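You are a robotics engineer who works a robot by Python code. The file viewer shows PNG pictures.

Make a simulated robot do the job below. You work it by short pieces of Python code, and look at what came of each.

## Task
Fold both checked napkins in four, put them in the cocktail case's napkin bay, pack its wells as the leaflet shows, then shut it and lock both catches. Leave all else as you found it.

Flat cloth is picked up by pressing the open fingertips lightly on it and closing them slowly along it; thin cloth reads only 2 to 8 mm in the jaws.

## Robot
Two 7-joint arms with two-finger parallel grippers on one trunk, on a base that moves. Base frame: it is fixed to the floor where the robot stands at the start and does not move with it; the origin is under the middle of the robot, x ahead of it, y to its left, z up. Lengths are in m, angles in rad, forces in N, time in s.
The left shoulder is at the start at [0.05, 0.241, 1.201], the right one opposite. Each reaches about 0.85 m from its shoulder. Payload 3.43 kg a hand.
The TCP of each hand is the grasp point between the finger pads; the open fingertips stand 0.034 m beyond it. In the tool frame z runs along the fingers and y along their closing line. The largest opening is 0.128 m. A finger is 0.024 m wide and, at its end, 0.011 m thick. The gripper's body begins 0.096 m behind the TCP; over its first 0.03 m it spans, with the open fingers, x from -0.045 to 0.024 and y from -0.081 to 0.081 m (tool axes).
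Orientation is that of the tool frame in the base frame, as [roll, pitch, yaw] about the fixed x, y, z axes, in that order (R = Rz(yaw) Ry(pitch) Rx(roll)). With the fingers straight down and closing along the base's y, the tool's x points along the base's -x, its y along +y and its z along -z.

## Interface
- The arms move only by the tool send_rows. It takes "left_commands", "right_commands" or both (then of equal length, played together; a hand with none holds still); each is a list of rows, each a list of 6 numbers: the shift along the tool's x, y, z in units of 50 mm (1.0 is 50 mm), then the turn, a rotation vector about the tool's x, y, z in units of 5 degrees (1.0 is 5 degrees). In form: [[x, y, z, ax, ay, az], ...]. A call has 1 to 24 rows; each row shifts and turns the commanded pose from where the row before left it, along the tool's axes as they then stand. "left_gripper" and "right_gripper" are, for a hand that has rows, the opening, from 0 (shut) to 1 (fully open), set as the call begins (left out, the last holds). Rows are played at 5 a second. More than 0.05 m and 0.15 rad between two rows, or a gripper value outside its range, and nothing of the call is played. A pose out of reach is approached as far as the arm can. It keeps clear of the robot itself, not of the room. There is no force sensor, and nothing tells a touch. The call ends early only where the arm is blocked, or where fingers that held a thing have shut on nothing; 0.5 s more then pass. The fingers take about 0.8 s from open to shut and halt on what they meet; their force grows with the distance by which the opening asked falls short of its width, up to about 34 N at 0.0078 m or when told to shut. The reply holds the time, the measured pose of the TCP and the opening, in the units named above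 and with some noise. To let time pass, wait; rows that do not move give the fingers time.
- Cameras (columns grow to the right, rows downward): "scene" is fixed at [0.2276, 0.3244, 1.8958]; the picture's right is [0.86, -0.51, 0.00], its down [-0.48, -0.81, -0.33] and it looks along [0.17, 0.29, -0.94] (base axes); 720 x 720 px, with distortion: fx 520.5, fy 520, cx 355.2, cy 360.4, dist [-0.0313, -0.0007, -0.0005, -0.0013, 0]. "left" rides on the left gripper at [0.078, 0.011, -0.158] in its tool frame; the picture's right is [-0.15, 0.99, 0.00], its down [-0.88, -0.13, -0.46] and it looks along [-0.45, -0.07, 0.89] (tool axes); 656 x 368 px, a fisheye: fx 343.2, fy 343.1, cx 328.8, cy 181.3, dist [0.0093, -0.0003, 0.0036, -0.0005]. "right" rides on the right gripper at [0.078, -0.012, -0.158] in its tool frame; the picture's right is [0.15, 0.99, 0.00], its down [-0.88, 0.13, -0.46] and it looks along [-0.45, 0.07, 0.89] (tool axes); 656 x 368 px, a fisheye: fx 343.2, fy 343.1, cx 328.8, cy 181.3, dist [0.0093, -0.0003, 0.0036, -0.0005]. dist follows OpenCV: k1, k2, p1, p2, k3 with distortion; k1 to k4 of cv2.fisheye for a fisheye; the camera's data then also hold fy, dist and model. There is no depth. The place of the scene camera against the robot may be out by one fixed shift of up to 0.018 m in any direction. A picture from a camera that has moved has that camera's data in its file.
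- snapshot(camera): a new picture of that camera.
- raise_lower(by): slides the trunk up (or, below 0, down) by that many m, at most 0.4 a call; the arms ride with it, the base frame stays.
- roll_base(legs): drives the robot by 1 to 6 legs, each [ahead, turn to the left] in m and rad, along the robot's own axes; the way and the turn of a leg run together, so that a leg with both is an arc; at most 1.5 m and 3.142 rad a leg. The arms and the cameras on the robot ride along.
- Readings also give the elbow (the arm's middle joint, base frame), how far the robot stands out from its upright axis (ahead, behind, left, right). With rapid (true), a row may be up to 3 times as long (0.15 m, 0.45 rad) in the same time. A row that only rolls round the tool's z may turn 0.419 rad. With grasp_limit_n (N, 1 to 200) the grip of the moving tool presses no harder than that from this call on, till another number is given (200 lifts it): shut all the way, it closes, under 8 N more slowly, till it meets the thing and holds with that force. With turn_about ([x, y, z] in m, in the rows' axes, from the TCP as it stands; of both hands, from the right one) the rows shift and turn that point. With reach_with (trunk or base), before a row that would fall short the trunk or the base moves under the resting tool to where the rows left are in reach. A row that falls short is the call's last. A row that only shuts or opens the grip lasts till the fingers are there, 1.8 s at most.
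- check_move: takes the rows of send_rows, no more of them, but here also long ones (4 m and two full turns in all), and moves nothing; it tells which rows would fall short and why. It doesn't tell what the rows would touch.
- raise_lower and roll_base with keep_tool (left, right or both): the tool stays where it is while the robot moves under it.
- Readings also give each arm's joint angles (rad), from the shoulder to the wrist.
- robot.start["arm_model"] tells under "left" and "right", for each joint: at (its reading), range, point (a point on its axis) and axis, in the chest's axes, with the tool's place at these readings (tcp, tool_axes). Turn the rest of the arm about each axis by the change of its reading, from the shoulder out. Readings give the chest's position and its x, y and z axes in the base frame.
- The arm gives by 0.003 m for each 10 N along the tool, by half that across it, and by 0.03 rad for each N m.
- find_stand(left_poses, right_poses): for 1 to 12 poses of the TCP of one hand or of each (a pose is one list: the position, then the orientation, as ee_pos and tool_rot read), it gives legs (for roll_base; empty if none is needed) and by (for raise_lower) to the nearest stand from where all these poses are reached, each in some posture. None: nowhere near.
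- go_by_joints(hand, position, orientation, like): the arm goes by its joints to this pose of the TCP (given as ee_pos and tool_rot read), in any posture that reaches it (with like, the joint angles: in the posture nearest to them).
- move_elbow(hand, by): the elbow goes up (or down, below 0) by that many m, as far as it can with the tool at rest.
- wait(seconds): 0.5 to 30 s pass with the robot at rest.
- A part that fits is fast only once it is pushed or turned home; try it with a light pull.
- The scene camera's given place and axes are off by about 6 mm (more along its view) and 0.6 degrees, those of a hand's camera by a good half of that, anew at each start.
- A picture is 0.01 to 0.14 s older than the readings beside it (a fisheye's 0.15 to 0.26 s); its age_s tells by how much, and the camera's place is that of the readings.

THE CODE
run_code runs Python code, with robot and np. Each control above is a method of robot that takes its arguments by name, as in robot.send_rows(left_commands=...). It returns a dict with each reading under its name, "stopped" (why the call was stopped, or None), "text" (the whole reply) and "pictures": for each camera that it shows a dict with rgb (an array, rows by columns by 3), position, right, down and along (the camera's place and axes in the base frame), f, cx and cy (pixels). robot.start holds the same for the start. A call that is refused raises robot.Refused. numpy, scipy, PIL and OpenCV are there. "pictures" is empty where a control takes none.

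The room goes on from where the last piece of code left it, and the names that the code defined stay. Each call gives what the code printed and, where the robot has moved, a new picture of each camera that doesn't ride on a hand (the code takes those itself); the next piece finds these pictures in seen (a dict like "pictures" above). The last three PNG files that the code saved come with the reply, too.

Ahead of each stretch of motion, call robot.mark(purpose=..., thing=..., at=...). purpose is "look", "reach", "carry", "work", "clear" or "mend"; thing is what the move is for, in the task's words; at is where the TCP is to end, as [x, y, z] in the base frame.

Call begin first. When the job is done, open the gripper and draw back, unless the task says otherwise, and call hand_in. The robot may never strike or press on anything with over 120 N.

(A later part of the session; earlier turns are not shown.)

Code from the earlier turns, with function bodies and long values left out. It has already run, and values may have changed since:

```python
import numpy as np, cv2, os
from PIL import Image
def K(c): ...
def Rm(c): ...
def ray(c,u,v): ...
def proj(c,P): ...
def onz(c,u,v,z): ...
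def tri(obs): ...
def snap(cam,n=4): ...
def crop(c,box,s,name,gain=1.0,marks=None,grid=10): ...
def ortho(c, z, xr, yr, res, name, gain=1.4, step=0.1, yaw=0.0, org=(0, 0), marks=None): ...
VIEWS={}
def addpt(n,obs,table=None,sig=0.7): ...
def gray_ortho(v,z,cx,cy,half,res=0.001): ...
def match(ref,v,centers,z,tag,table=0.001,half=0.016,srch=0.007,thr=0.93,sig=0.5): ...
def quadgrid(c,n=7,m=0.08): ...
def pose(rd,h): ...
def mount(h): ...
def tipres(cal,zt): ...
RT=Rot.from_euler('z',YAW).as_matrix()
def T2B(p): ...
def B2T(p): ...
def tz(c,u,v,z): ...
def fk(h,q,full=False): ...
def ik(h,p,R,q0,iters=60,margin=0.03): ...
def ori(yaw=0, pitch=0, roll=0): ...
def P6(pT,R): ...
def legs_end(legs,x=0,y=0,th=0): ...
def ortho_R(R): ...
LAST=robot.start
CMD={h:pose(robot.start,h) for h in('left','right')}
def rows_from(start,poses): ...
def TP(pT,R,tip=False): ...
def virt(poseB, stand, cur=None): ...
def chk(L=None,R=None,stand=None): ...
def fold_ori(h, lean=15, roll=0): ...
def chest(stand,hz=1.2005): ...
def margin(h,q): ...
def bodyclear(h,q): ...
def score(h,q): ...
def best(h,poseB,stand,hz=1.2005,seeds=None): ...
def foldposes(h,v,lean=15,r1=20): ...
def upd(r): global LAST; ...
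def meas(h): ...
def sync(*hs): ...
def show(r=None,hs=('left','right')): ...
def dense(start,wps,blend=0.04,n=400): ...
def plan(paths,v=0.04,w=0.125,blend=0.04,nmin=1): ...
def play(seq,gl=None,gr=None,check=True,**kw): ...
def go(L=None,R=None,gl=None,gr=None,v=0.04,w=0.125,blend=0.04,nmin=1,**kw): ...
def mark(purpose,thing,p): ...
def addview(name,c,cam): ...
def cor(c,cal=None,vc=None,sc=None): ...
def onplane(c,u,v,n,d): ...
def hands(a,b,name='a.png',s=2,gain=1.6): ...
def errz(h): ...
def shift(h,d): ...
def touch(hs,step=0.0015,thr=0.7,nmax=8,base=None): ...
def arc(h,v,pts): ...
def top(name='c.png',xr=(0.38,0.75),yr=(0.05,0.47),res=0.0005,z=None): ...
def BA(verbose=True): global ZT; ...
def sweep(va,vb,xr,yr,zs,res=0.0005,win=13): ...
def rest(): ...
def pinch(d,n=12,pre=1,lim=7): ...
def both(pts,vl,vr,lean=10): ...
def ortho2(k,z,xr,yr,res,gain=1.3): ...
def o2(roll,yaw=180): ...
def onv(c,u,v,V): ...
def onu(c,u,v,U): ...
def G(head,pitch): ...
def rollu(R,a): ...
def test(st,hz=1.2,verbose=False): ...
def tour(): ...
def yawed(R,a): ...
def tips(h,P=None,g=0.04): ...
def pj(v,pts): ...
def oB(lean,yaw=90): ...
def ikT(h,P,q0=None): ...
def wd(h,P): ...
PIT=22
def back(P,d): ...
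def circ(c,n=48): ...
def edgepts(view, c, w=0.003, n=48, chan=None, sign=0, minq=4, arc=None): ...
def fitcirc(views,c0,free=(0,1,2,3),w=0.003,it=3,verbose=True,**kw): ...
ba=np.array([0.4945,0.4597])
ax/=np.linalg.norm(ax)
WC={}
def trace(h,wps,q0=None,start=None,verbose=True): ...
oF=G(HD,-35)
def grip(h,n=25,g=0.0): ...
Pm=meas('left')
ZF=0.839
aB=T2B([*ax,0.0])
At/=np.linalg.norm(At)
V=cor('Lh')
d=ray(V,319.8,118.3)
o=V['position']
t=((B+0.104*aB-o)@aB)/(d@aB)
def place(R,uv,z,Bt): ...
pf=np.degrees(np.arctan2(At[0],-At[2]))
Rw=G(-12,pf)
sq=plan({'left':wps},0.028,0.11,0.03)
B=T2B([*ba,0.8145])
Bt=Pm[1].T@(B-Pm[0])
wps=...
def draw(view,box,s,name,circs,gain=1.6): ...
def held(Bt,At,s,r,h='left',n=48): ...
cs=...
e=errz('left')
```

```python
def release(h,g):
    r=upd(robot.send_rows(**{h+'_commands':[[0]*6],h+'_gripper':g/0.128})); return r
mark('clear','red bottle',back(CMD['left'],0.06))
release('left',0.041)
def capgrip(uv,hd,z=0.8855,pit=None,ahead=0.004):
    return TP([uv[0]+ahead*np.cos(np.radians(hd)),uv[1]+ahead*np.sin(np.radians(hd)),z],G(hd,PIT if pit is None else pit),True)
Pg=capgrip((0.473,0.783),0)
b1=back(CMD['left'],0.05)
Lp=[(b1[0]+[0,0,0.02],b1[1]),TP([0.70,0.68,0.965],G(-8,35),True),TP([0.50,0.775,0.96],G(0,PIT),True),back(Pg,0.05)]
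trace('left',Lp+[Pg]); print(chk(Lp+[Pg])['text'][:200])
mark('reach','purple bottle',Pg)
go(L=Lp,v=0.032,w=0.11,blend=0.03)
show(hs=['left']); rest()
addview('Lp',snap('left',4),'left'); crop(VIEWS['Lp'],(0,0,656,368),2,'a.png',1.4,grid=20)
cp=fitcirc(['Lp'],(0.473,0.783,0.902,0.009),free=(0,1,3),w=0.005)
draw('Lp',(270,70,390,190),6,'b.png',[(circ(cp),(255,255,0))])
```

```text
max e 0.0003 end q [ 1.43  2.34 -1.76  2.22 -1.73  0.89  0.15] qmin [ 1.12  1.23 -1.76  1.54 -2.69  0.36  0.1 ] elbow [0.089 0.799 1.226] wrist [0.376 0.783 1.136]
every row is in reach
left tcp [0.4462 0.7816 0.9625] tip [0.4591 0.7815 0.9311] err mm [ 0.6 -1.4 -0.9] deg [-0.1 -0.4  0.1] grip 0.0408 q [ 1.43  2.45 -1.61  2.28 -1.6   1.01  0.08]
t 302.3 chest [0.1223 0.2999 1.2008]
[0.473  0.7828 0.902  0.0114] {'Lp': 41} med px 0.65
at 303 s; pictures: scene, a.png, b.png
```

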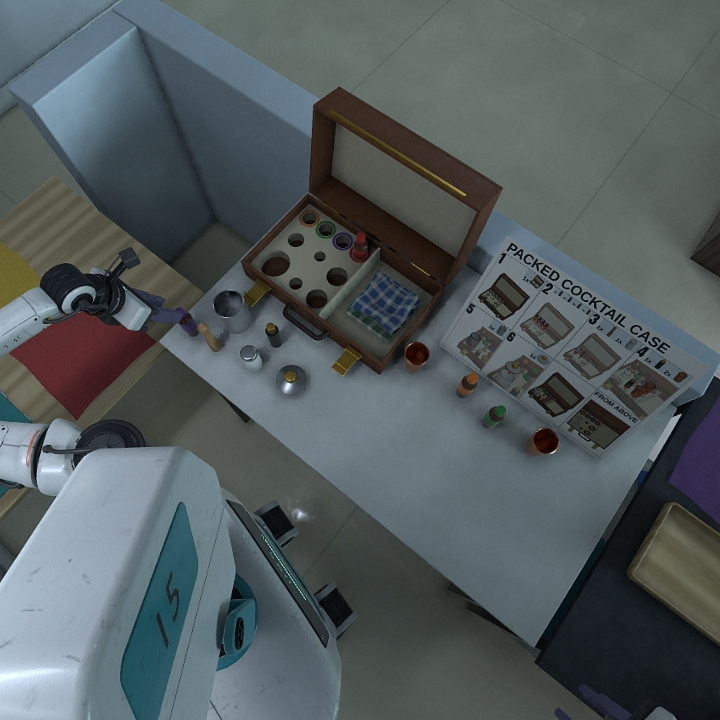

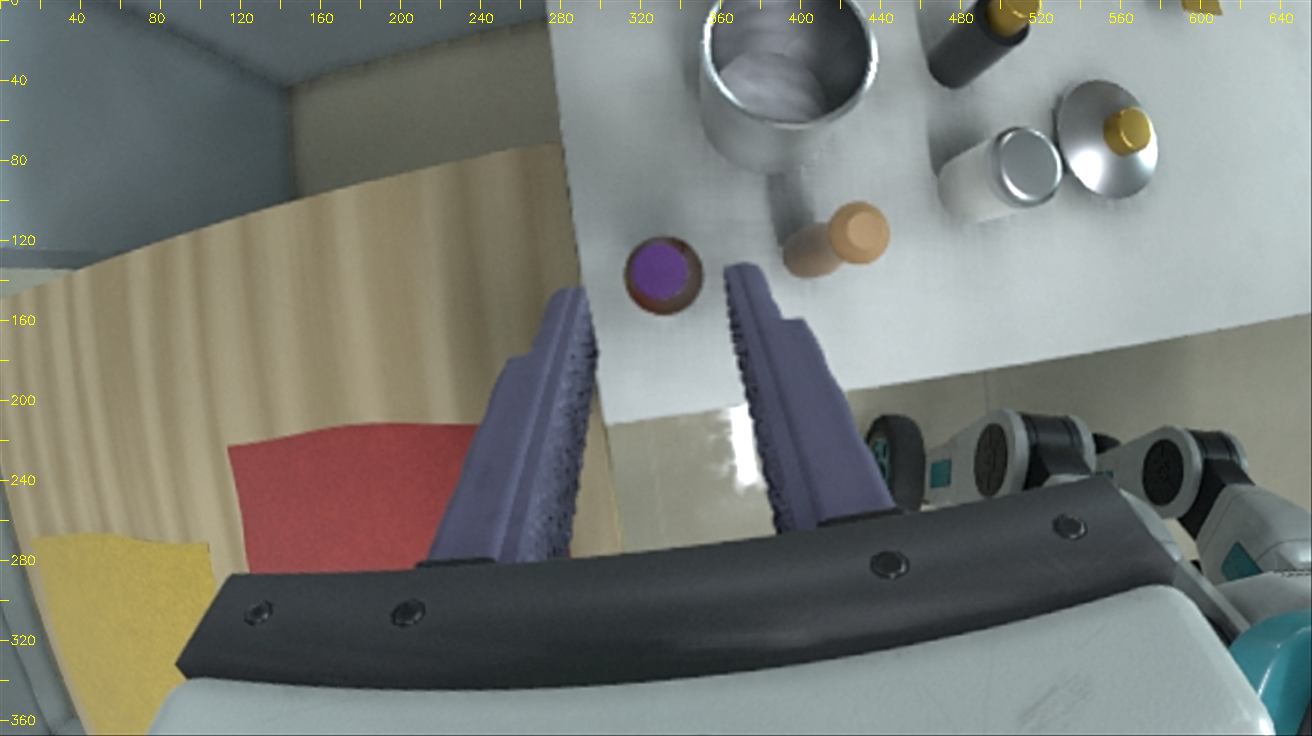

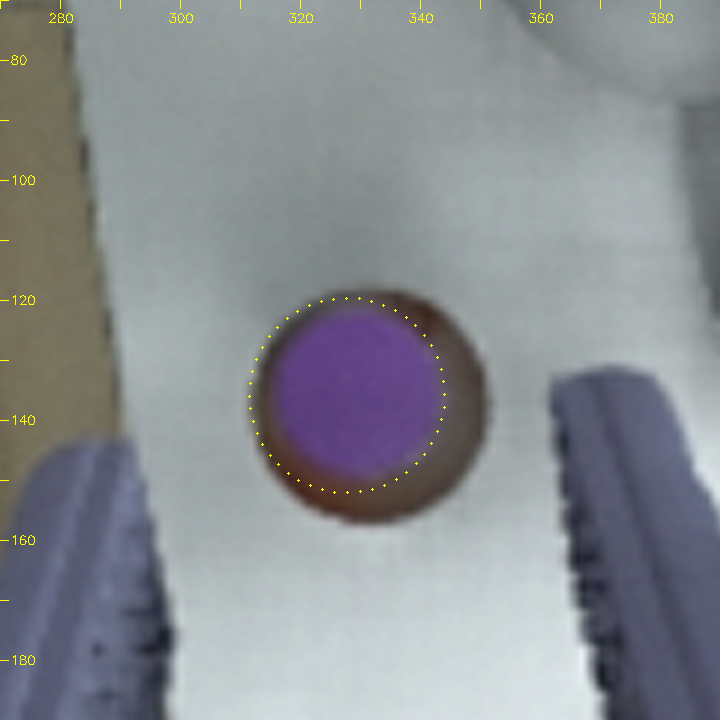

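```python
cp=fitcirc(['Lp'],(0.473,0.7815,0.902,0.0093),free=(0,1,3),w=0.0025,chan=(0,1,-1.0),minq=2)
cb=fitcirc(['Lp'],(0.473,0.7815,0.867,0.0155),free=(0,1,3),w=0.003,chan=(1,1,1))
print('tin rim'); ct=fitcirc(['Lp','S0','Lr'],(0.556,0.726,0.885,0.033),w=0.004)
print('salt top'); cs_=fitcirc(['Lp','S0','Lb1'],(0.5007,0.6197,0.870,0.015),w=0.003)
print('lid rim'); cl_=fitcirc(['Lp','S0','Lb1'],(0.524,0.529,0.803,0.034),w=0.004)
print('knob'); ck=fitcirc(['Lp','S0','Lb1'],(0.524,0.529,0.832,0.011),w=0.003)
print('muddler top'); cm=fitcirc(['Lp','S0'],(0.477,0.717,0.905,0.010),w=0.003)
cs=[(circ(c),(255,255,0)) for c in(cp,cb,ct,cs_,cl_,ck,cm)]
draw('Lp',(290,0,600,170),4.5,'a.png',cs,1.3); draw('S0',(165,280,315,400),9,'b.png',cs,1.7); draw('Lb1',(520,90,656,350),4,'c.png',cs,1.3)
```

```text
[0.473  0.7814 0.902  0.0096] {'Lp': 48} med px 0.13
[0.473  0.7817 0.867  0.0159] {'Lp': 48} med px 0.13
tin rim
[0.5538 0.7205 0.8924 0.0312] {'Lp': 32, 'S0': 44, 'Lr': 48} med px 0.30
salt top
[0.5022 0.62   0.8718 0.0159] {'Lp': 45, 'S0': 43, 'Lb1': 38} med px 0.30
lid rim
[0.5242 0.5288 0.8089 0.0343] {'Lp': 45, 'S0': 44, 'Lb1': 39} med px 0.32
knob
[0.5238 0.5288 0.8348 0.0109] {'Lp': 48, 'S0': 46, 'Lb1': 48} med px 0.31
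muddler top
[0.4769 0.7125 0.9139 0.0106] {'Lp': 48, 'S0': 43} med px 0.16
at 303 s; pictures: a.png, b.png, c.png
```

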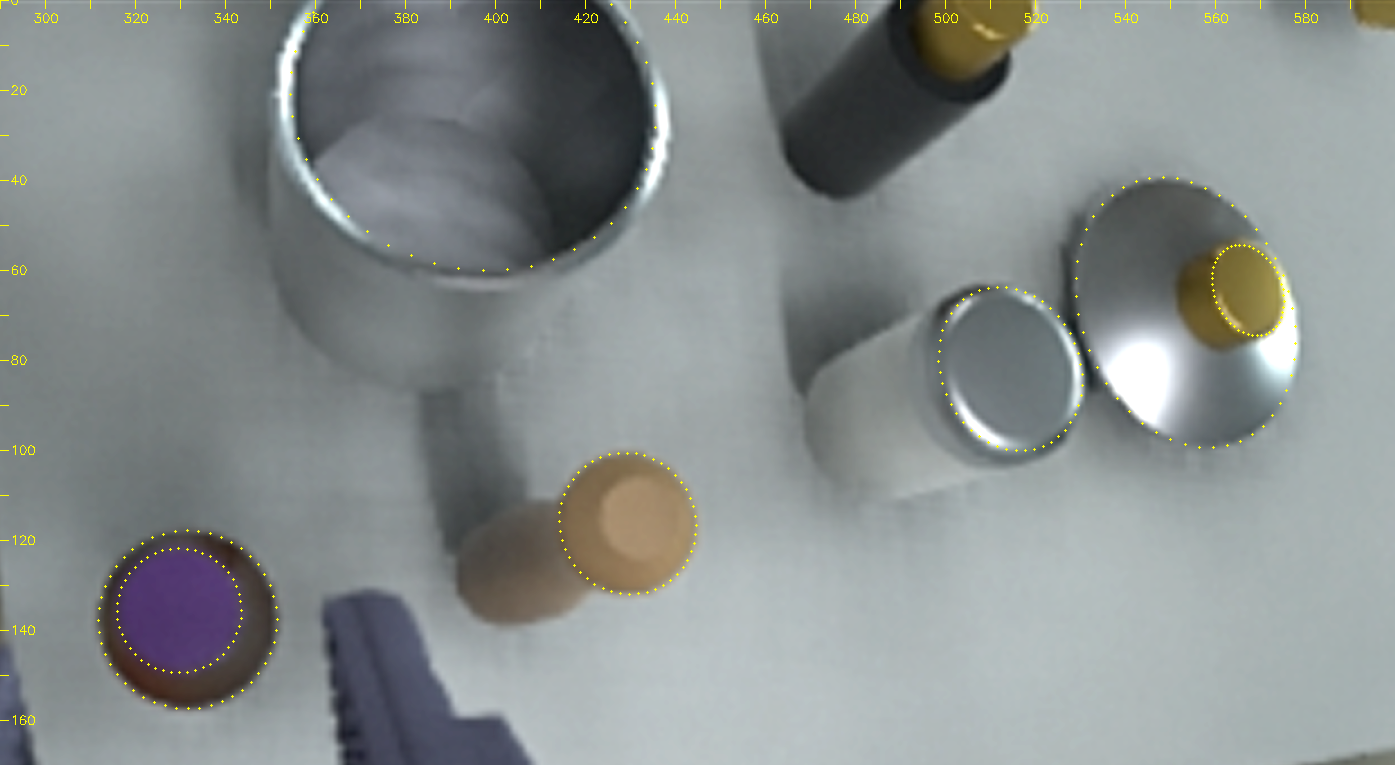

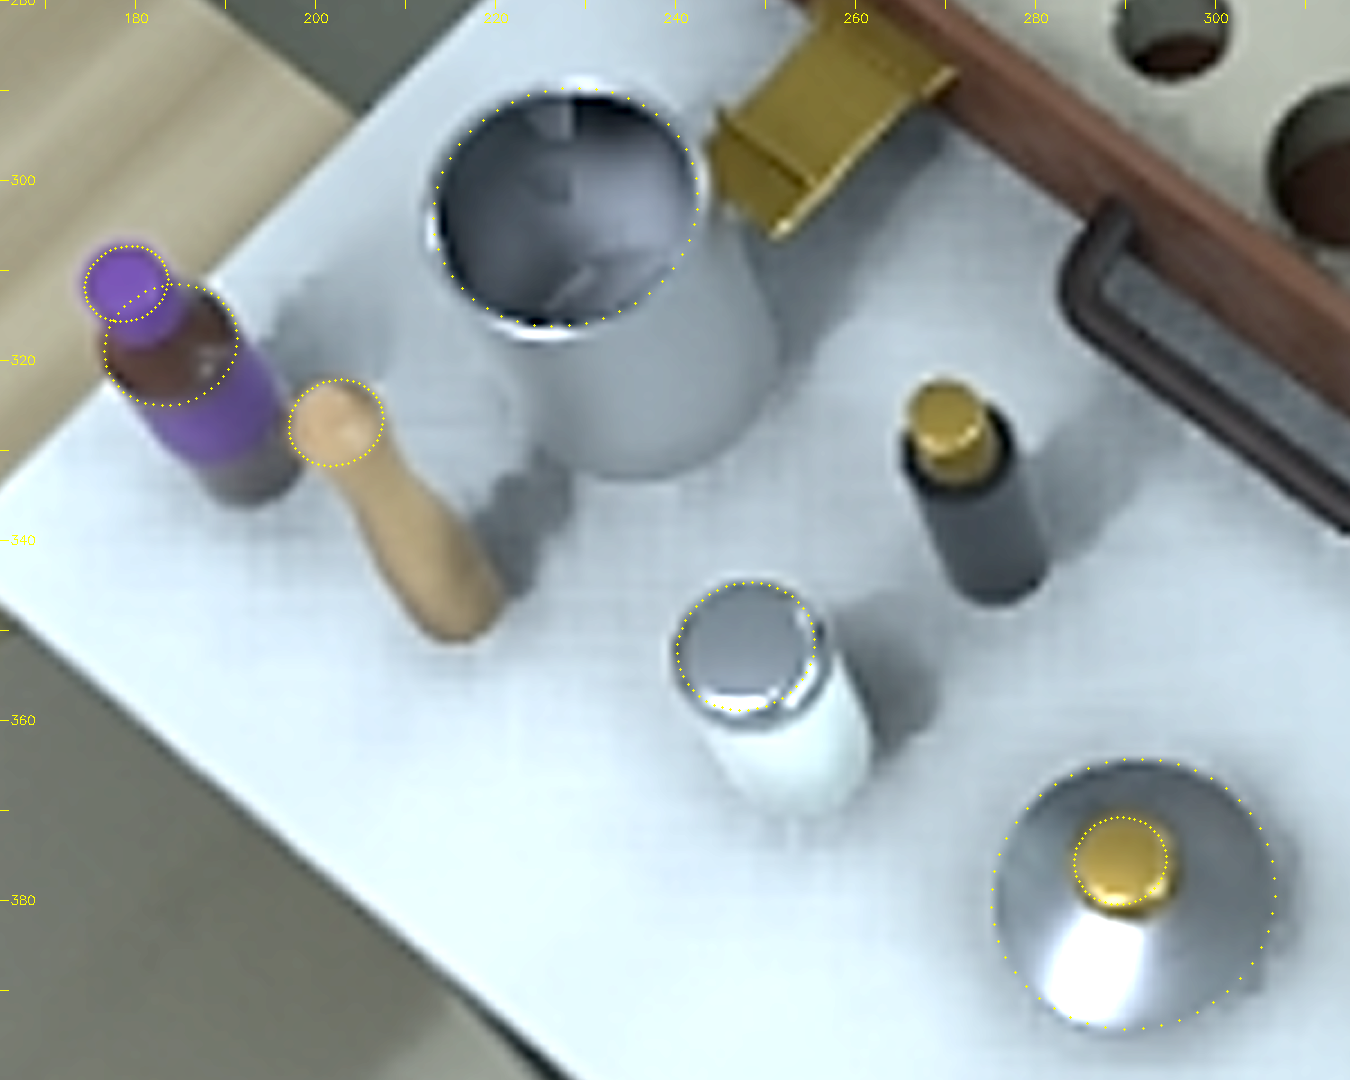

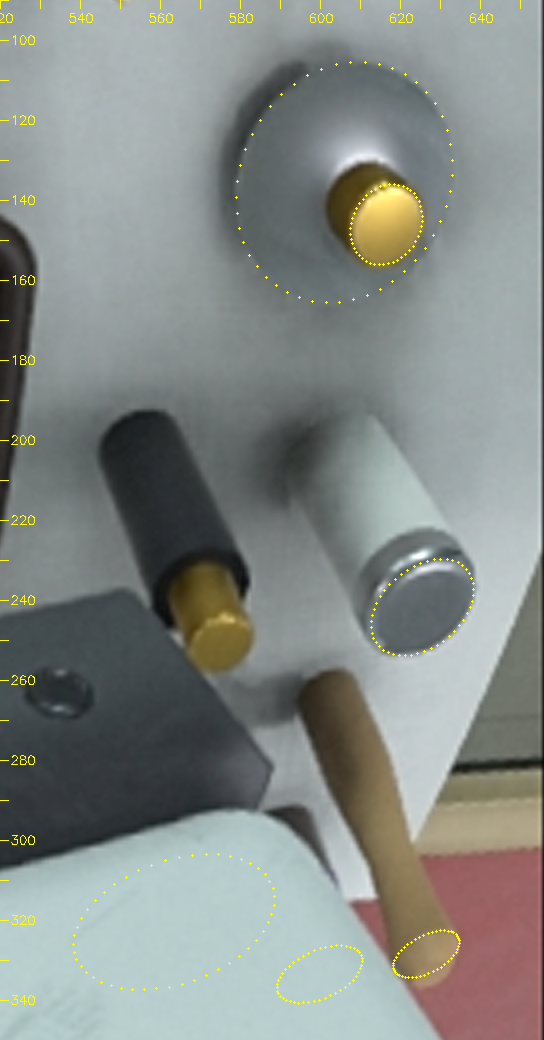

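```python
ZT2=0.7985
def comp(P,h='left'):
    e=meas(h)[0]-CMD[h][0]; return (P[0]-e,P[1])
def inhand(uv,z=ZT2,h='left'):
    p,R=meas(h); Bt=R.T@(T2B([uv[0],uv[1],z])-p); At=R.T@np.array([0,0,1.]); print('base in tool',Bt.round(4),'axis',At.round(4)); Bt[1]=0; At[1]=0
    return Bt,At/np.linalg.norm(At)
def upright(hd,At): return G(hd,np.degrees(np.arctan2(At[0],-At[2])))
uv=(0.4730,0.7815); Pg=comp(capgrip(uv,0,0.8865))
go(L=[Pg],v=0.014); show(hs=['left'])
grip('left',22)
Bt,At=inhand(uv); Rw=upright(0,At); W=WC['purple']
wps=[(CMD['left'][0]+[0,0,0.125],CMD['left'][1]),place(Rw,(W[0]-0.03,W[1]+0.01),0.905,Bt),place(Rw,W,0.88,Bt),place(Rw,W,0.846,Bt)]
print(chk(wps+[place(Rw,W,0.807,Bt)])['text'][:200])
if 0.015<LAST['left_grip_width']<0.022:
    mark('carry','purple bottle',place(Rw,W,0.807,Bt))
    go(L=wps,v=0.03,w=0.11,blend=0.025); show(hs=['left']); rest()
    addview('La',snap('left',4),'left'); addview('S',snap('scene',4),'scene')
    cs=[(held(Bt,At,0,0.0157),(0,255,255)),(held(Bt,At,0.068,0.0157),(0,255,0)),(held(Bt,At,0.105,0.0094),(0,255,255)),(circ((*W,ZF,0.0243)),(255,255,0)),(circ((*W,ZF,0.0172)),(255,0,255))]
    draw('La',(270,90,400,230),6,'a.png',cs); draw('S',(310,200,380,270),12,'c.png',cs,1.9)
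```

```text
left tcp [0.4642 0.7818 0.9183] tip [0.4771 0.7818 0.8868] err mm [ 0.7 -0.7 -0.4] deg [-0.1 -0.3  0.2] grip 0.0408 q [ 1.44  2.35 -1.76  2.23 -1.74  0.91  0.15]
t 304.4 chest [0.1223 0.2999 1.1994]
grip 0.018 None
base in tool [-0.0374  0.0001  0.1142] axis [ 0.3793  0.0015 -0.9253]
every row is in reach
left tcp [0.8423 0.6504 0.965 ] tip [0.8552 0.6504 0.9335] err mm [ 0.9 -0.1 -0.8] deg [0.  0.1 0.1] grip 0.018 q [ 1.31  1.   -1.18  1.1  -1.9   1.3   0.32]
t 310.5 chest [0.1224 0.3001 1.2004]
at 311 s; pictures: scene, a.png, c.png
```

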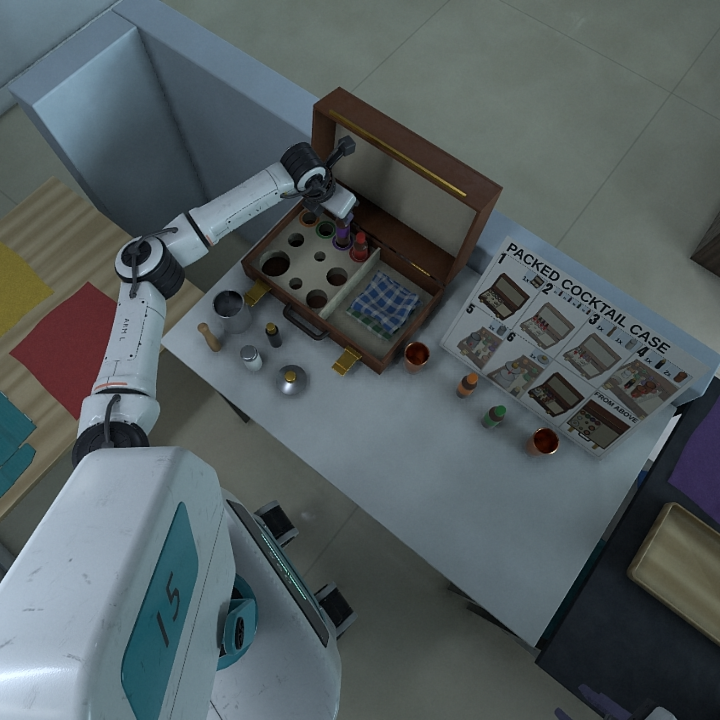

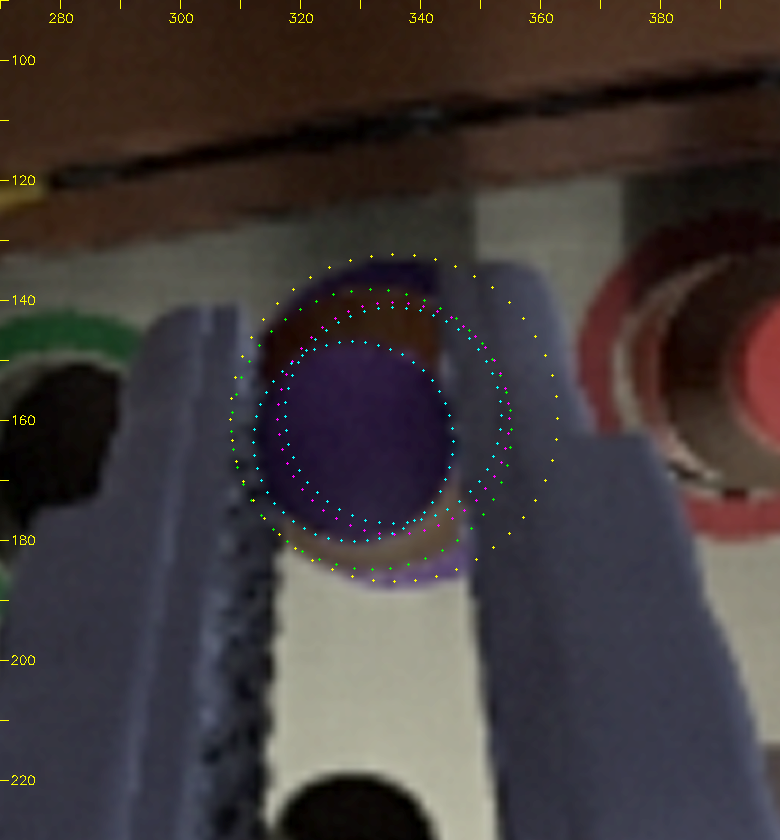

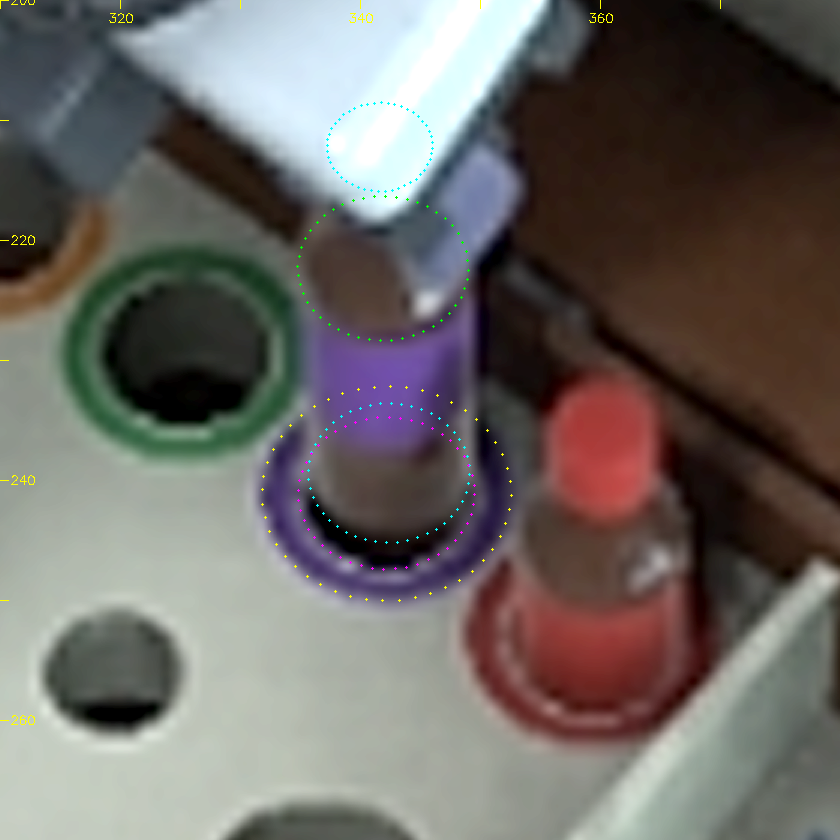

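```python
def insert(W,Rw,Bt,zend=0.8072,corr=(0,0),zmid=0.829,v=0.009):
    e=RT.T@(meas('left')[0]-CMD['left'][0]); e0=e[2]; Wc=np.array(W)-e[:2]+np.array(corr)
    go(L=[place(Rw,Wc,0.842,Bt),place(Rw,Wc,zmid,Bt)],v=v*0.8,blend=0.002); d=errz('left')-e0*1000; print('mid err',round(d,2))
    if d>1.5: show(hs=['left']); return False
    go(L=[place(Rw,Wc,zend-e0,Bt)],v=v); d=errz('left')-e0*1000; print('end err',round(d,2),'base at',B2T(meas('left')[0]+meas('left')[1]@Bt).round(4))
    return d<3.5
ok=insert(W,Rw,Bt,corr=(-0.0006,0))
if ok:
    b1=back(CMD['left'],0.04); mark('clear','purple bottle',b1)
    release('left',0.034)
    Pg=capgrip((0.7196,0.1405),-35)
    Lp=[b1,TP([0.79,0.56,0.96],G(-8,PIT),True),TP([0.715,0.22,0.955],G(-35,PIT),True),back(Pg,0.05)]
    trace('left',Lp+[Pg]); print(chk(Lp+[Pg])['text'][:200])
    mark('reach','green bottle',Pg)
    go(L=Lp,v=0.035,w=0.11,blend=0.03,gl=0.036)
    show(hs=['left']); rest()
    addview('Lg',snap('left',4),'left'); crop(VIEWS['Lg'],(0,0,656,368),2,'a.png',1.4,grid=20)
    cb=fitcirc(['Lg'],(0.7196,0.1405,0.867,0.0155),free=(0,1,3),w=0.004,chan=(1,1,1))
    cp=fitcirc(['Lg'],(cb[0],cb[1],0.904,0.0093),free=(0,1,3),w=0.002,chan=(1,-1,0),minq=2)
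    draw('Lg',(270,70,390,190),6,'b.png',[(circ(cp),(255,255,0)),(circ(cb),(255,255,0))])
```

```text
mid err 0.0
end err 0.4 base at [0.8492 0.651  0.8076]
max e 0.0003 end q [ 1.31  0.14 -1.37  1.18 -2.1   1.32  0.66] qmin [ 1.24  0.14 -1.37  1.1  -2.1   1.21  0.33] elbow [0.526 0.474 1.126] wrist [0.64  0.196 1.136]
every row is in reach
left tcp [0.6984 0.1558 0.9635] tip [0.7089 0.1486 0.932 ] err mm [ 1.3 -0.5  0.1] deg [ 0.2 -0.  -0. ] grip 0.0372 q [ 1.38  0.19 -1.33  1.31 -2.06  1.42  0.7 ]
t 318.0 chest [0.1222 0.2999 1.1997]
[0.72   0.1413 0.867  0.0158] {'Lg': 48} med px 0.03
[0.7197 0.1409 0.904  0.0095] {'Lg': 48} med px 0.10
at 318 s; pictures: scene, a.png, b.png
```

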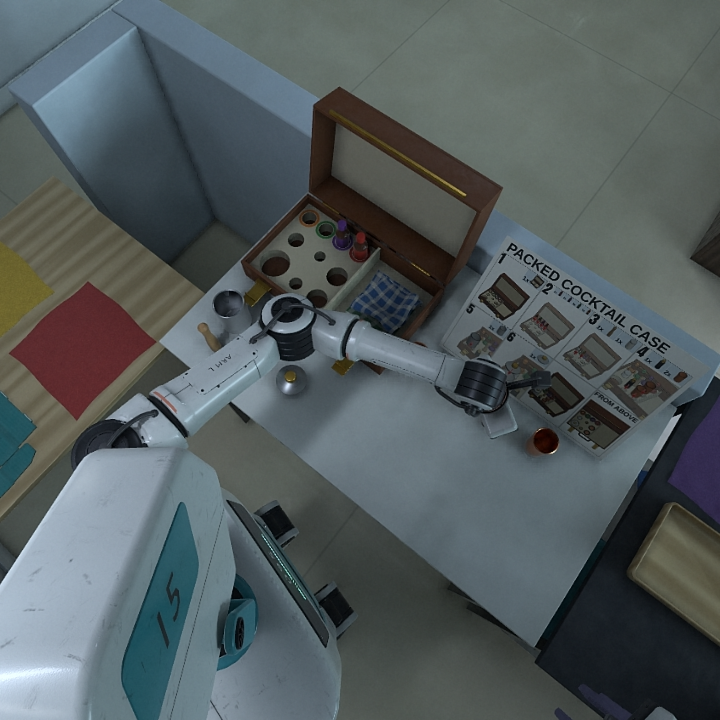

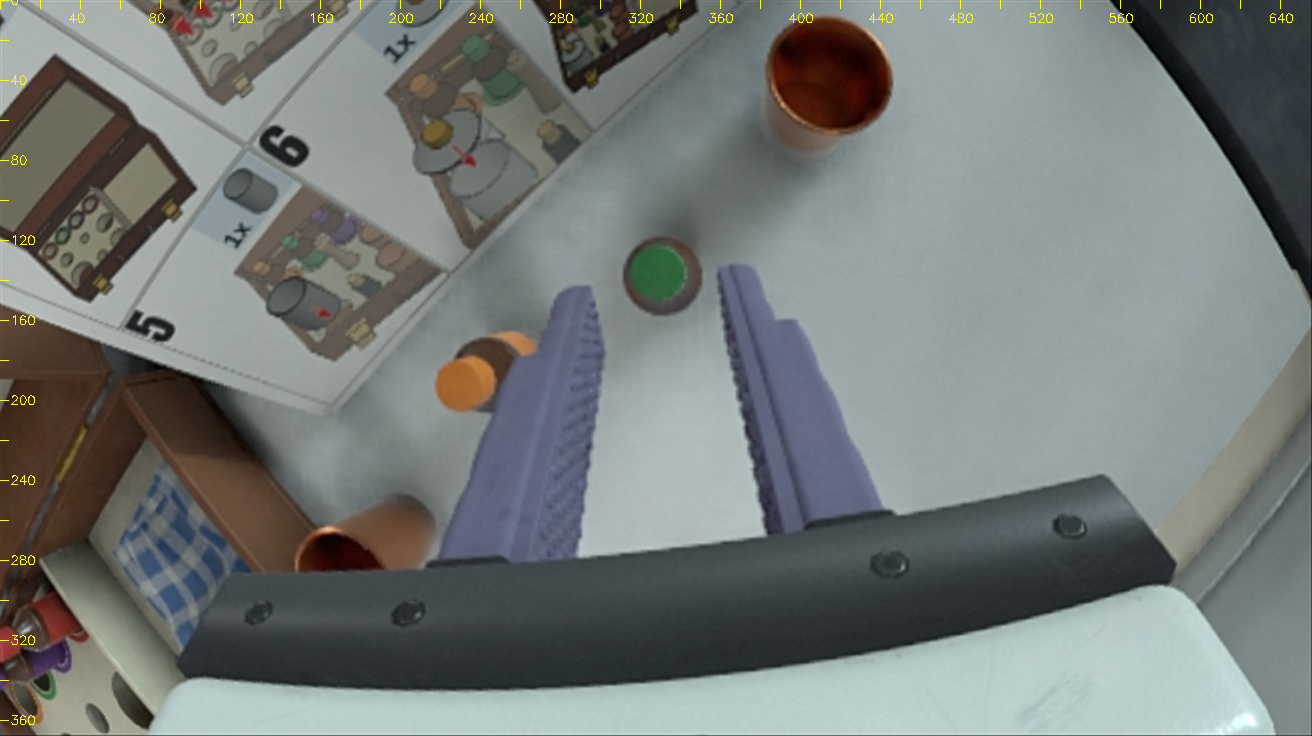

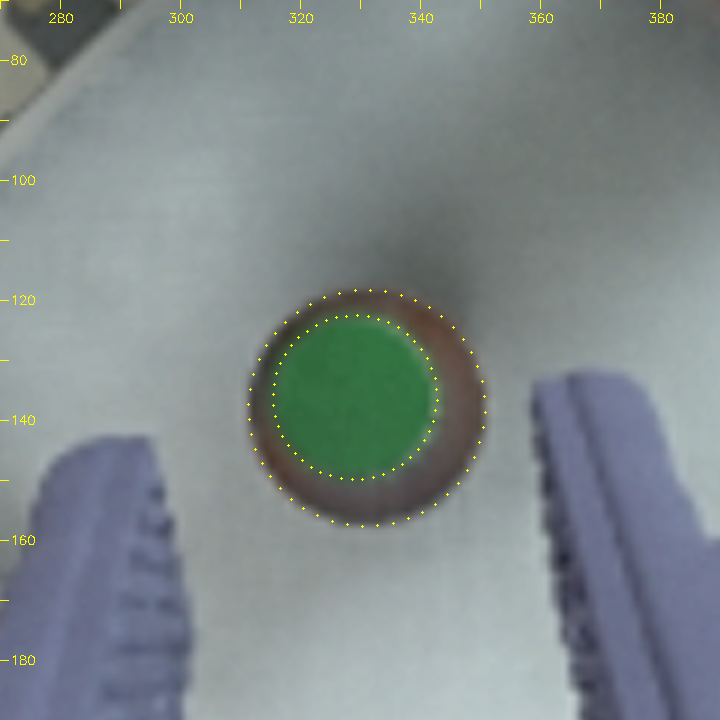

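```python
def bottle(uv,hd,name,hdw=5):
    global Bt,At,Rw,W,cs
    Pg=comp(capgrip(uv,hd,0.8865))
    go(L=[Pg],v=0.014); grip('left',22)
    Bt,At=inhand(uv); Rw=upright(hdw,At); W=WC[name]
    wps=[(CMD['left'][0]+[0,0,0.125],CMD['left'][1]),place(upright(-5,At),(0.765,0.55),0.92,Bt),place(Rw,(0.80,W[1]-0.008),0.895,Bt),place(Rw,W,0.878,Bt),place(Rw,W,0.846,Bt)]
    t=chk(wps+[place(Rw,W,0.807,Bt)])['text']; print(t[:200])
    if not(0.015<LAST['left_grip_width']<0.022) or 'short' in t: return False
    mark('carry',name+' bottle',place(Rw,W,0.807,Bt))
    go(L=wps,v=0.032,w=0.11,blend=0.025); show(hs=['left']); rest()
    addview('La',snap('left',4),'left'); addview('S',snap('scene',4),'scene')
    cs=[(held(Bt,At,0,0.0157),(0,255,255)),(held(Bt,At,0.068,0.0157),(0,255,0)),(held(Bt,At,0.105,0.0094),(0,255,255)),(circ((*W,ZF,0.0243)),(255,255,0)),(circ((*W,ZF,0.0172)),(255,0,255))]
    x,y=proj(cor('S'),T2B([*W,ZF]))[0]
    a=draw('La',(270,95,400,225),6,None,cs); b=draw('S',(x-32.5,y-40,x+32.5,y+25),12,None,cs,1.9); Image.fromarray(np.hstack([a[:775],b[:775]])).save('a.png')
    return True
bottle((0.7198,0.1411),-35,'green')
```

```text
grip 0.0182 None
base in tool [-0.0365  0.0003  0.114 ] axis [ 0.3746 -0.0033 -0.9272]
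every row is in reach
left tcp [0.8416 0.7007 0.9649] tip [0.8544 0.7018 0.9334] err mm [ 0.4 -0.2 -0.5] deg [ 0.  -0.3  0.1] grip 0.0182 q [ 1.29  1.03 -1.13  1.02 -1.9   1.29  0.29]
t 327.4 chest [0.1225 0.2999 1.2013]
at 328 s; pictures: scene, a.png
```

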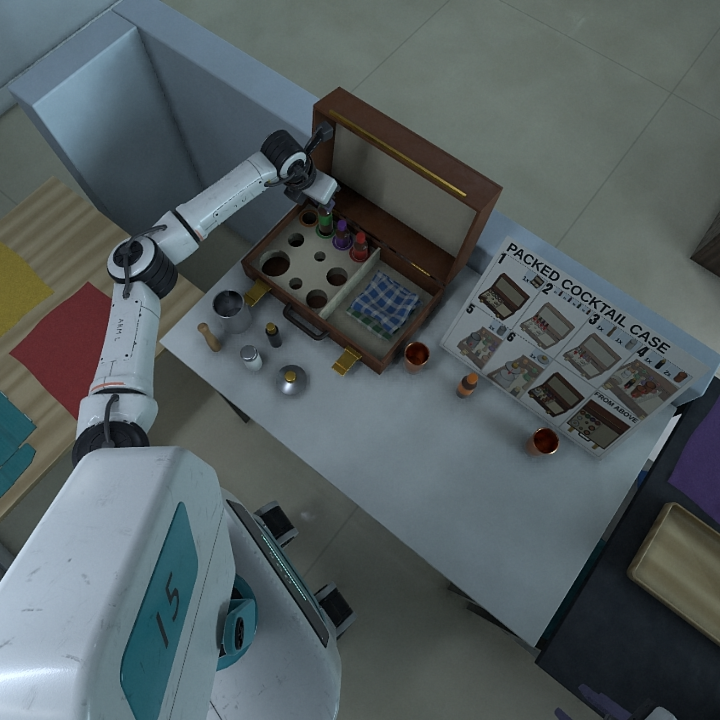

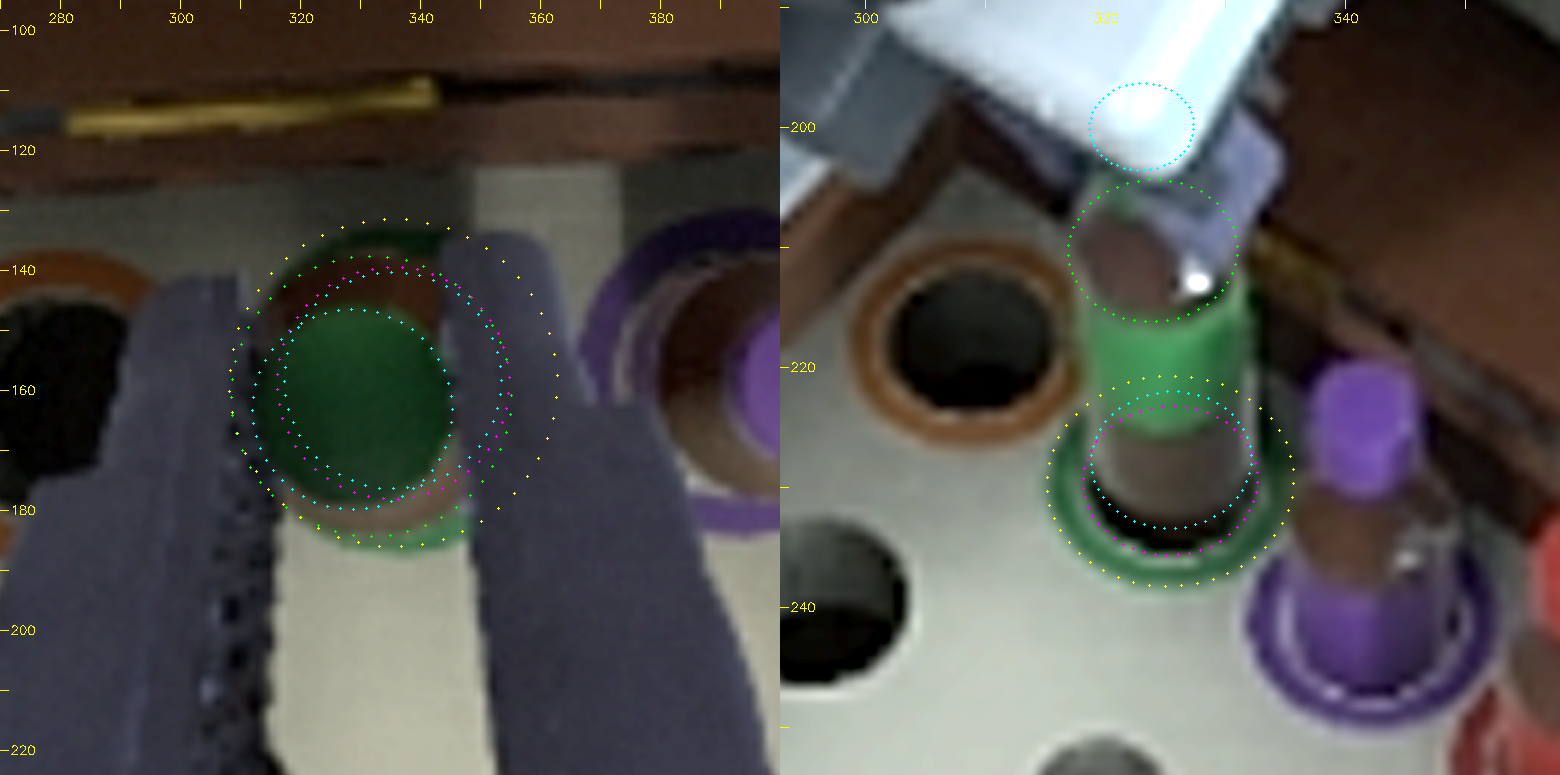

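```python
ok=insert(W,Rw,Bt,corr=(-0.0009,0))
if ok:
    b1=back(CMD['left'],0.045); mark('clear','green bottle',b1)
    release('left',0.034)
    Pg=capgrip((0.7412,0.221),-30)
    Lp=[b1,TP([0.79,0.60,0.96],G(-3,PIT),True),TP([0.735,0.30,0.955],G(-30,PIT),True),back(Pg,0.05)]
    print(chk(Lp+[Pg])['text'][:200])
    mark('reach','orange bottle',Pg)
    go(L=Lp,v=0.035,w=0.11,blend=0.03)
    show(hs=['left']); rest()
    addview('Lo',snap('left',4),'left'); crop(VIEWS['Lo'],(0,0,656,368),2,'a.png',1.4,grid=20)
    cb=fitcirc(['Lo'],(0.7412,0.221,0.867,0.0155),free=(0,1,3),w=0.004,chan=(1,1,1))
    cp=fitcirc(['Lo'],(cb[0],cb[1],0.904,0.0093),free=(0,1,3),w=0.002,chan=(-1,-0.5,0.5),minq=2)
    draw('Lo',(270,70,390,190),6,'b.png',[(circ(cp),(255,255,0)),(circ(cb),(255,255,0))])
```

```text
mid err 0.0
end err -0.2 base at [0.8495 0.7015 0.807 ]
every row is in reach
left tcp [0.718  0.2341 0.9635] tip [0.7292 0.2279 0.932 ] err mm [ 0.6 -0.6  0.1] deg [ 0.3 -0.1  0.2] grip 0.0343 q [ 1.34  0.4  -1.28  1.46 -2.07  1.46  0.73]
t 334.8 chest [0.1223 0.2999 1.1998]
[0.7405 0.2225 0.867  0.0159] {'Lo': 48} med px 0.17
[0.7402 0.222  0.904  0.0096] {'Lo': 48} med px 0.21
at 335 s; pictures: scene, a.png, b.png
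```

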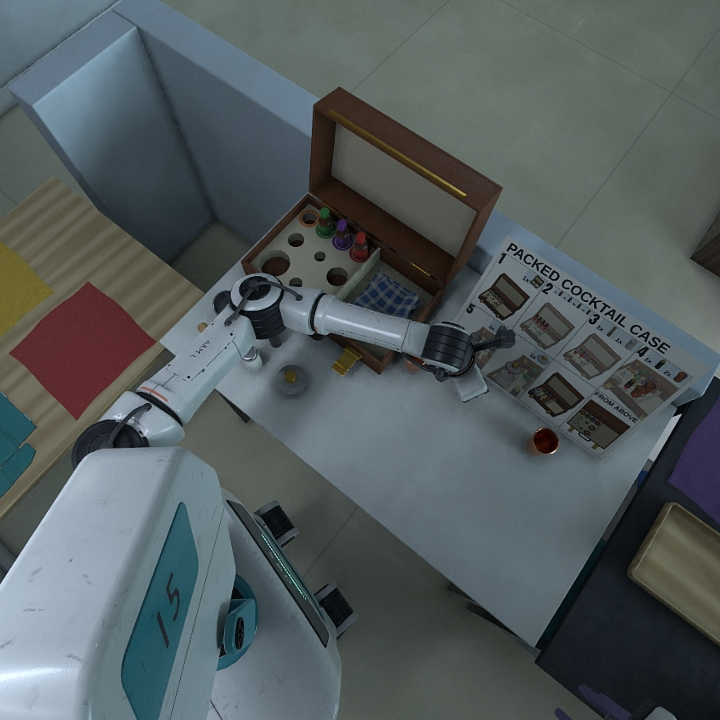

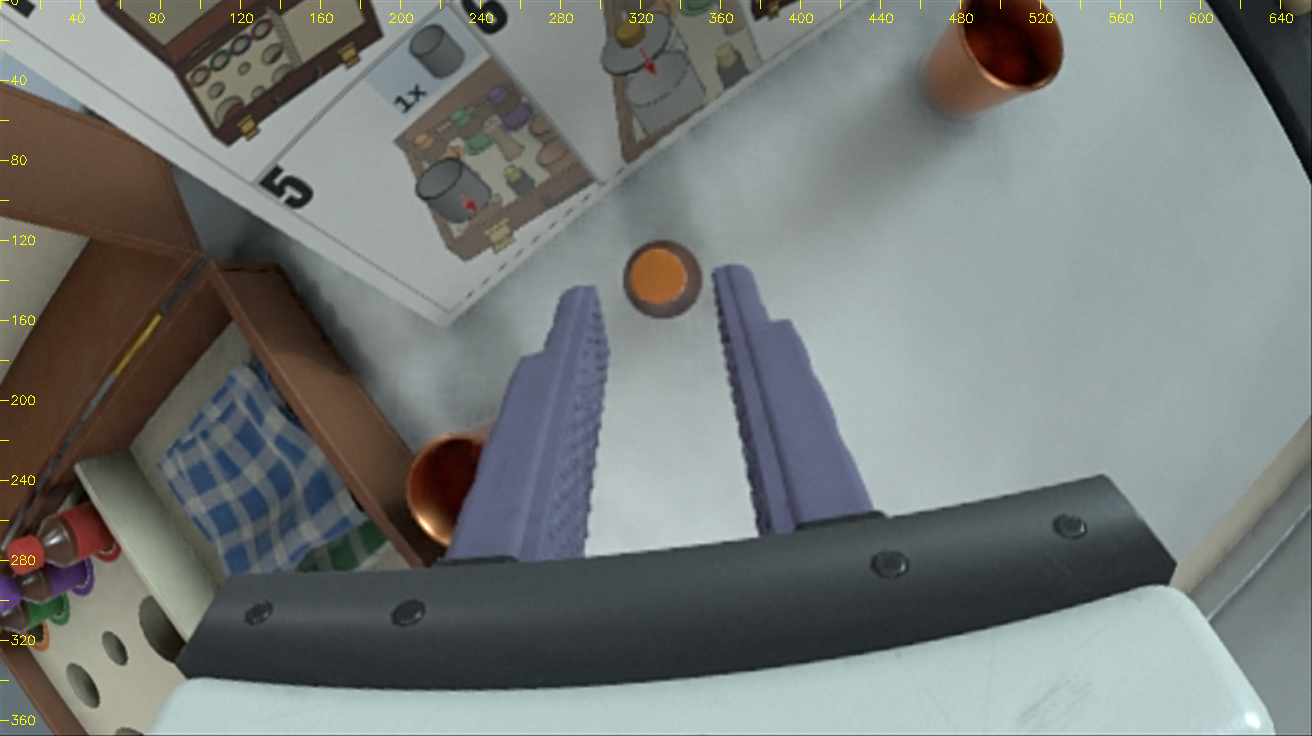

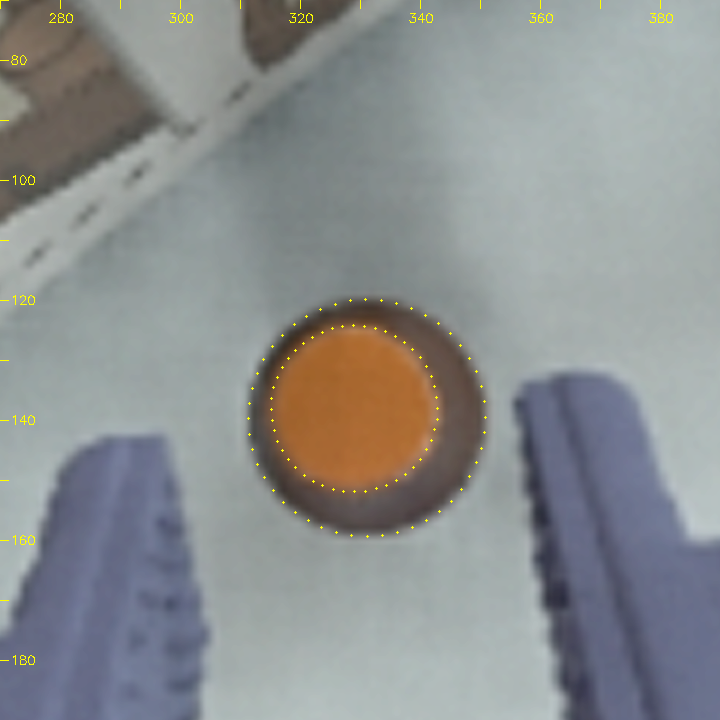

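```python
bottle((0.7404,0.2222),-30,'orange',hdw=10)
```

```text
grip 0.0182 None
base in tool [-0.0364  0.0006  0.1141] axis [ 0.3746 -0.0052 -0.9272]
every row is in reach
left tcp [0.8413 0.751  0.9648] tip [0.8541 0.7532 0.9334] err mm [ 0.3 -0.5 -0.6] deg [ 0.  -0.4  0. ] grip 0.0182 q [ 1.29  1.04 -1.1   0.9  -1.92  1.28  0.24]
t 344.0 chest [0.1225 0.2999 1.1985]
at 345 s; pictures: scene, a.png
```

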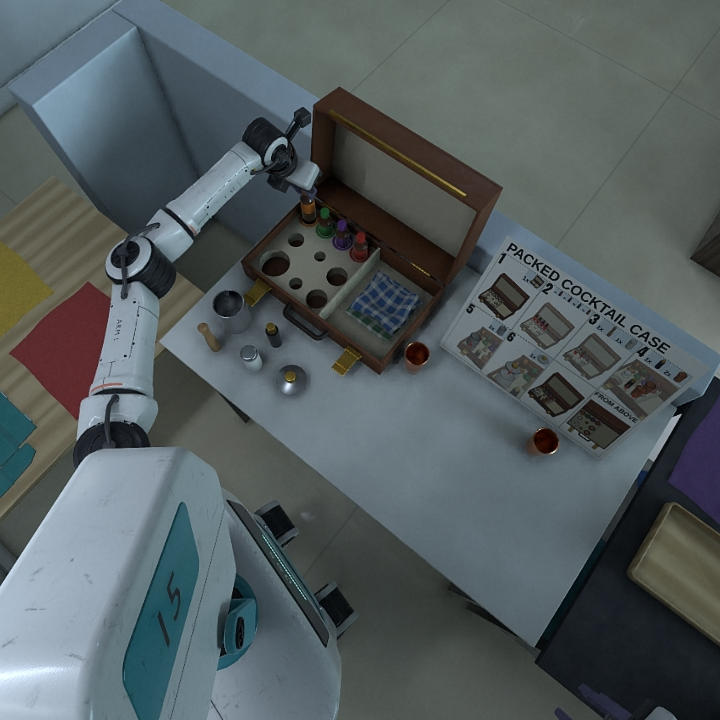

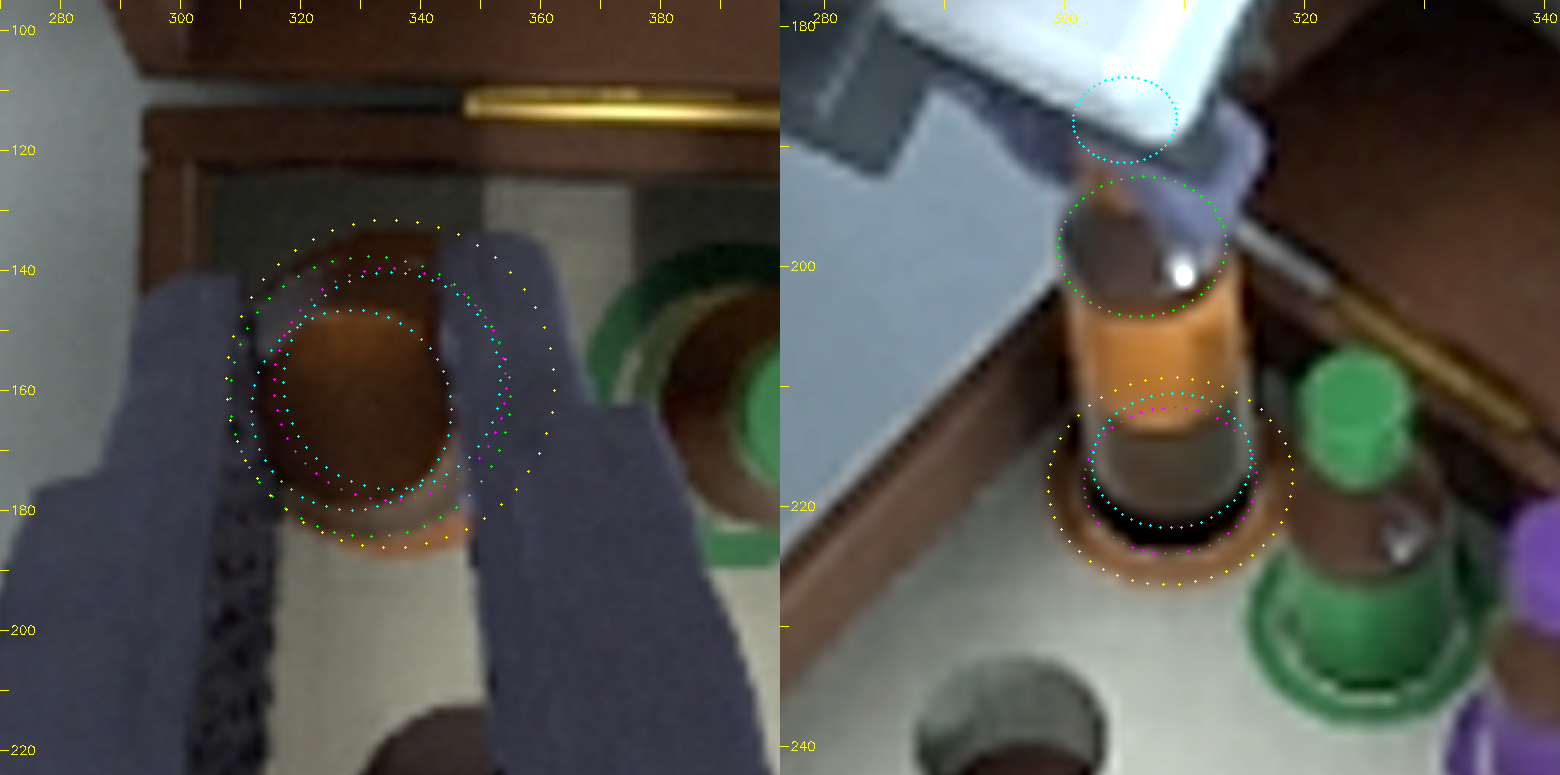

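```python
ok=insert(W,Rw,Bt,zend=0.806,corr=(-0.0011,0))
if ok:
    b1=back(CMD['left'],0.05); mark('clear','orange bottle',b1)
    release('left',0.034)
    Pg=TP([0.4769+0.004,0.7125,0.85],G(0,10),True)
    Lp=[b1,TP([0.76,0.745,0.965],G(8,20),True),TP([0.50,0.7125,0.965],G(0,10),True),back(Pg,0.09)]
    print(chk(Lp+[Pg])['text'][:200])
    mark('reach','muddler',Pg)
    go(L=Lp,v=0.035,w=0.11,blend=0.025,gl=0.04)
    show(hs=['left']); rest()
    addview('Lm',snap('left',4),'left'); crop(VIEWS['Lm'],(0,0,656,368),2,'a.png',1.4,grid=20)
    cm=fitcirc(['Lm','Lp','S0'],(0.4769,0.7125,0.914,0.0106),w=0.002)
def side(view,uv,zr=(0.79,0.93),hw=0.025,res=0.0002,gain=1.5):
    # picture on the upright plane through the axis, square to the line of sight
    V=cor(view); d=B2T(V['position'])[:2]-np.array(uv); d/=np.linalg.norm(d); n=np.array([-d[1],d[0]])
    zz=np.arange(zr[1],zr[0],-res); xx=np.arange(-hw,hw,res); Z,X=np.meshgrid(zz,xx,indexing='ij')
    P=np.stack([uv[0]+n[0]*X,uv[1]+n[1]*X,Z],-1).reshape(-1,3)@RT.T
    m=proj(V,P).reshape(*Z.shape,2).astype(np.float32); o=cv2.remap(V['rgb'],m[...,0],m[...,1],cv2.INTER_CUBIC)
    o=(255*((o/255.)*gain).clip(0,1)**0.85).astype(np.uint8).copy()
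    for z in np.arange(np.ceil(zr[0]*100)/100,zr[1],0.01):
        r=int(round((zr[1]-z)/res)); cv2.putText(o,'%.2f'%z,(0,r+4),0,0.4,(255,255,0),1)
        for x in np.arange(-0.04,0.041,0.005):
            if abs(x)<hw: cv2.circle(o,(int(round((x+hw)/res)),r),1 if round(x*200)%2 else 2,(255,0,255),-1)
    return o
Image.fromarray(np.hstack([side(v,cm[:2]) for v in('Lb1','Lc1','Lp','S0','Lm')])).save('b.png')
```

```text
mid err -0.3
end err 0.5 base at [0.85   0.7532 0.8065]
every row is in reach
left tcp [0.4594 0.7112 0.9719] tip [0.4653 0.7112 0.9384] err mm [ 0.  -1.3 -0.2] deg [-0.  -0.1  0.2] grip 0.0403 q [ 1.2   2.2  -1.35  2.37 -1.56  1.2   0.45]
t 350.9 chest [0.1222 0.2998 1.2012]
[0.477  0.7122 0.9125 0.0108] {'Lm': 44, 'Lp': 48, 'S0': 35} med px 0.18
at 351 s; pictures: scene, a.png, b.png
```

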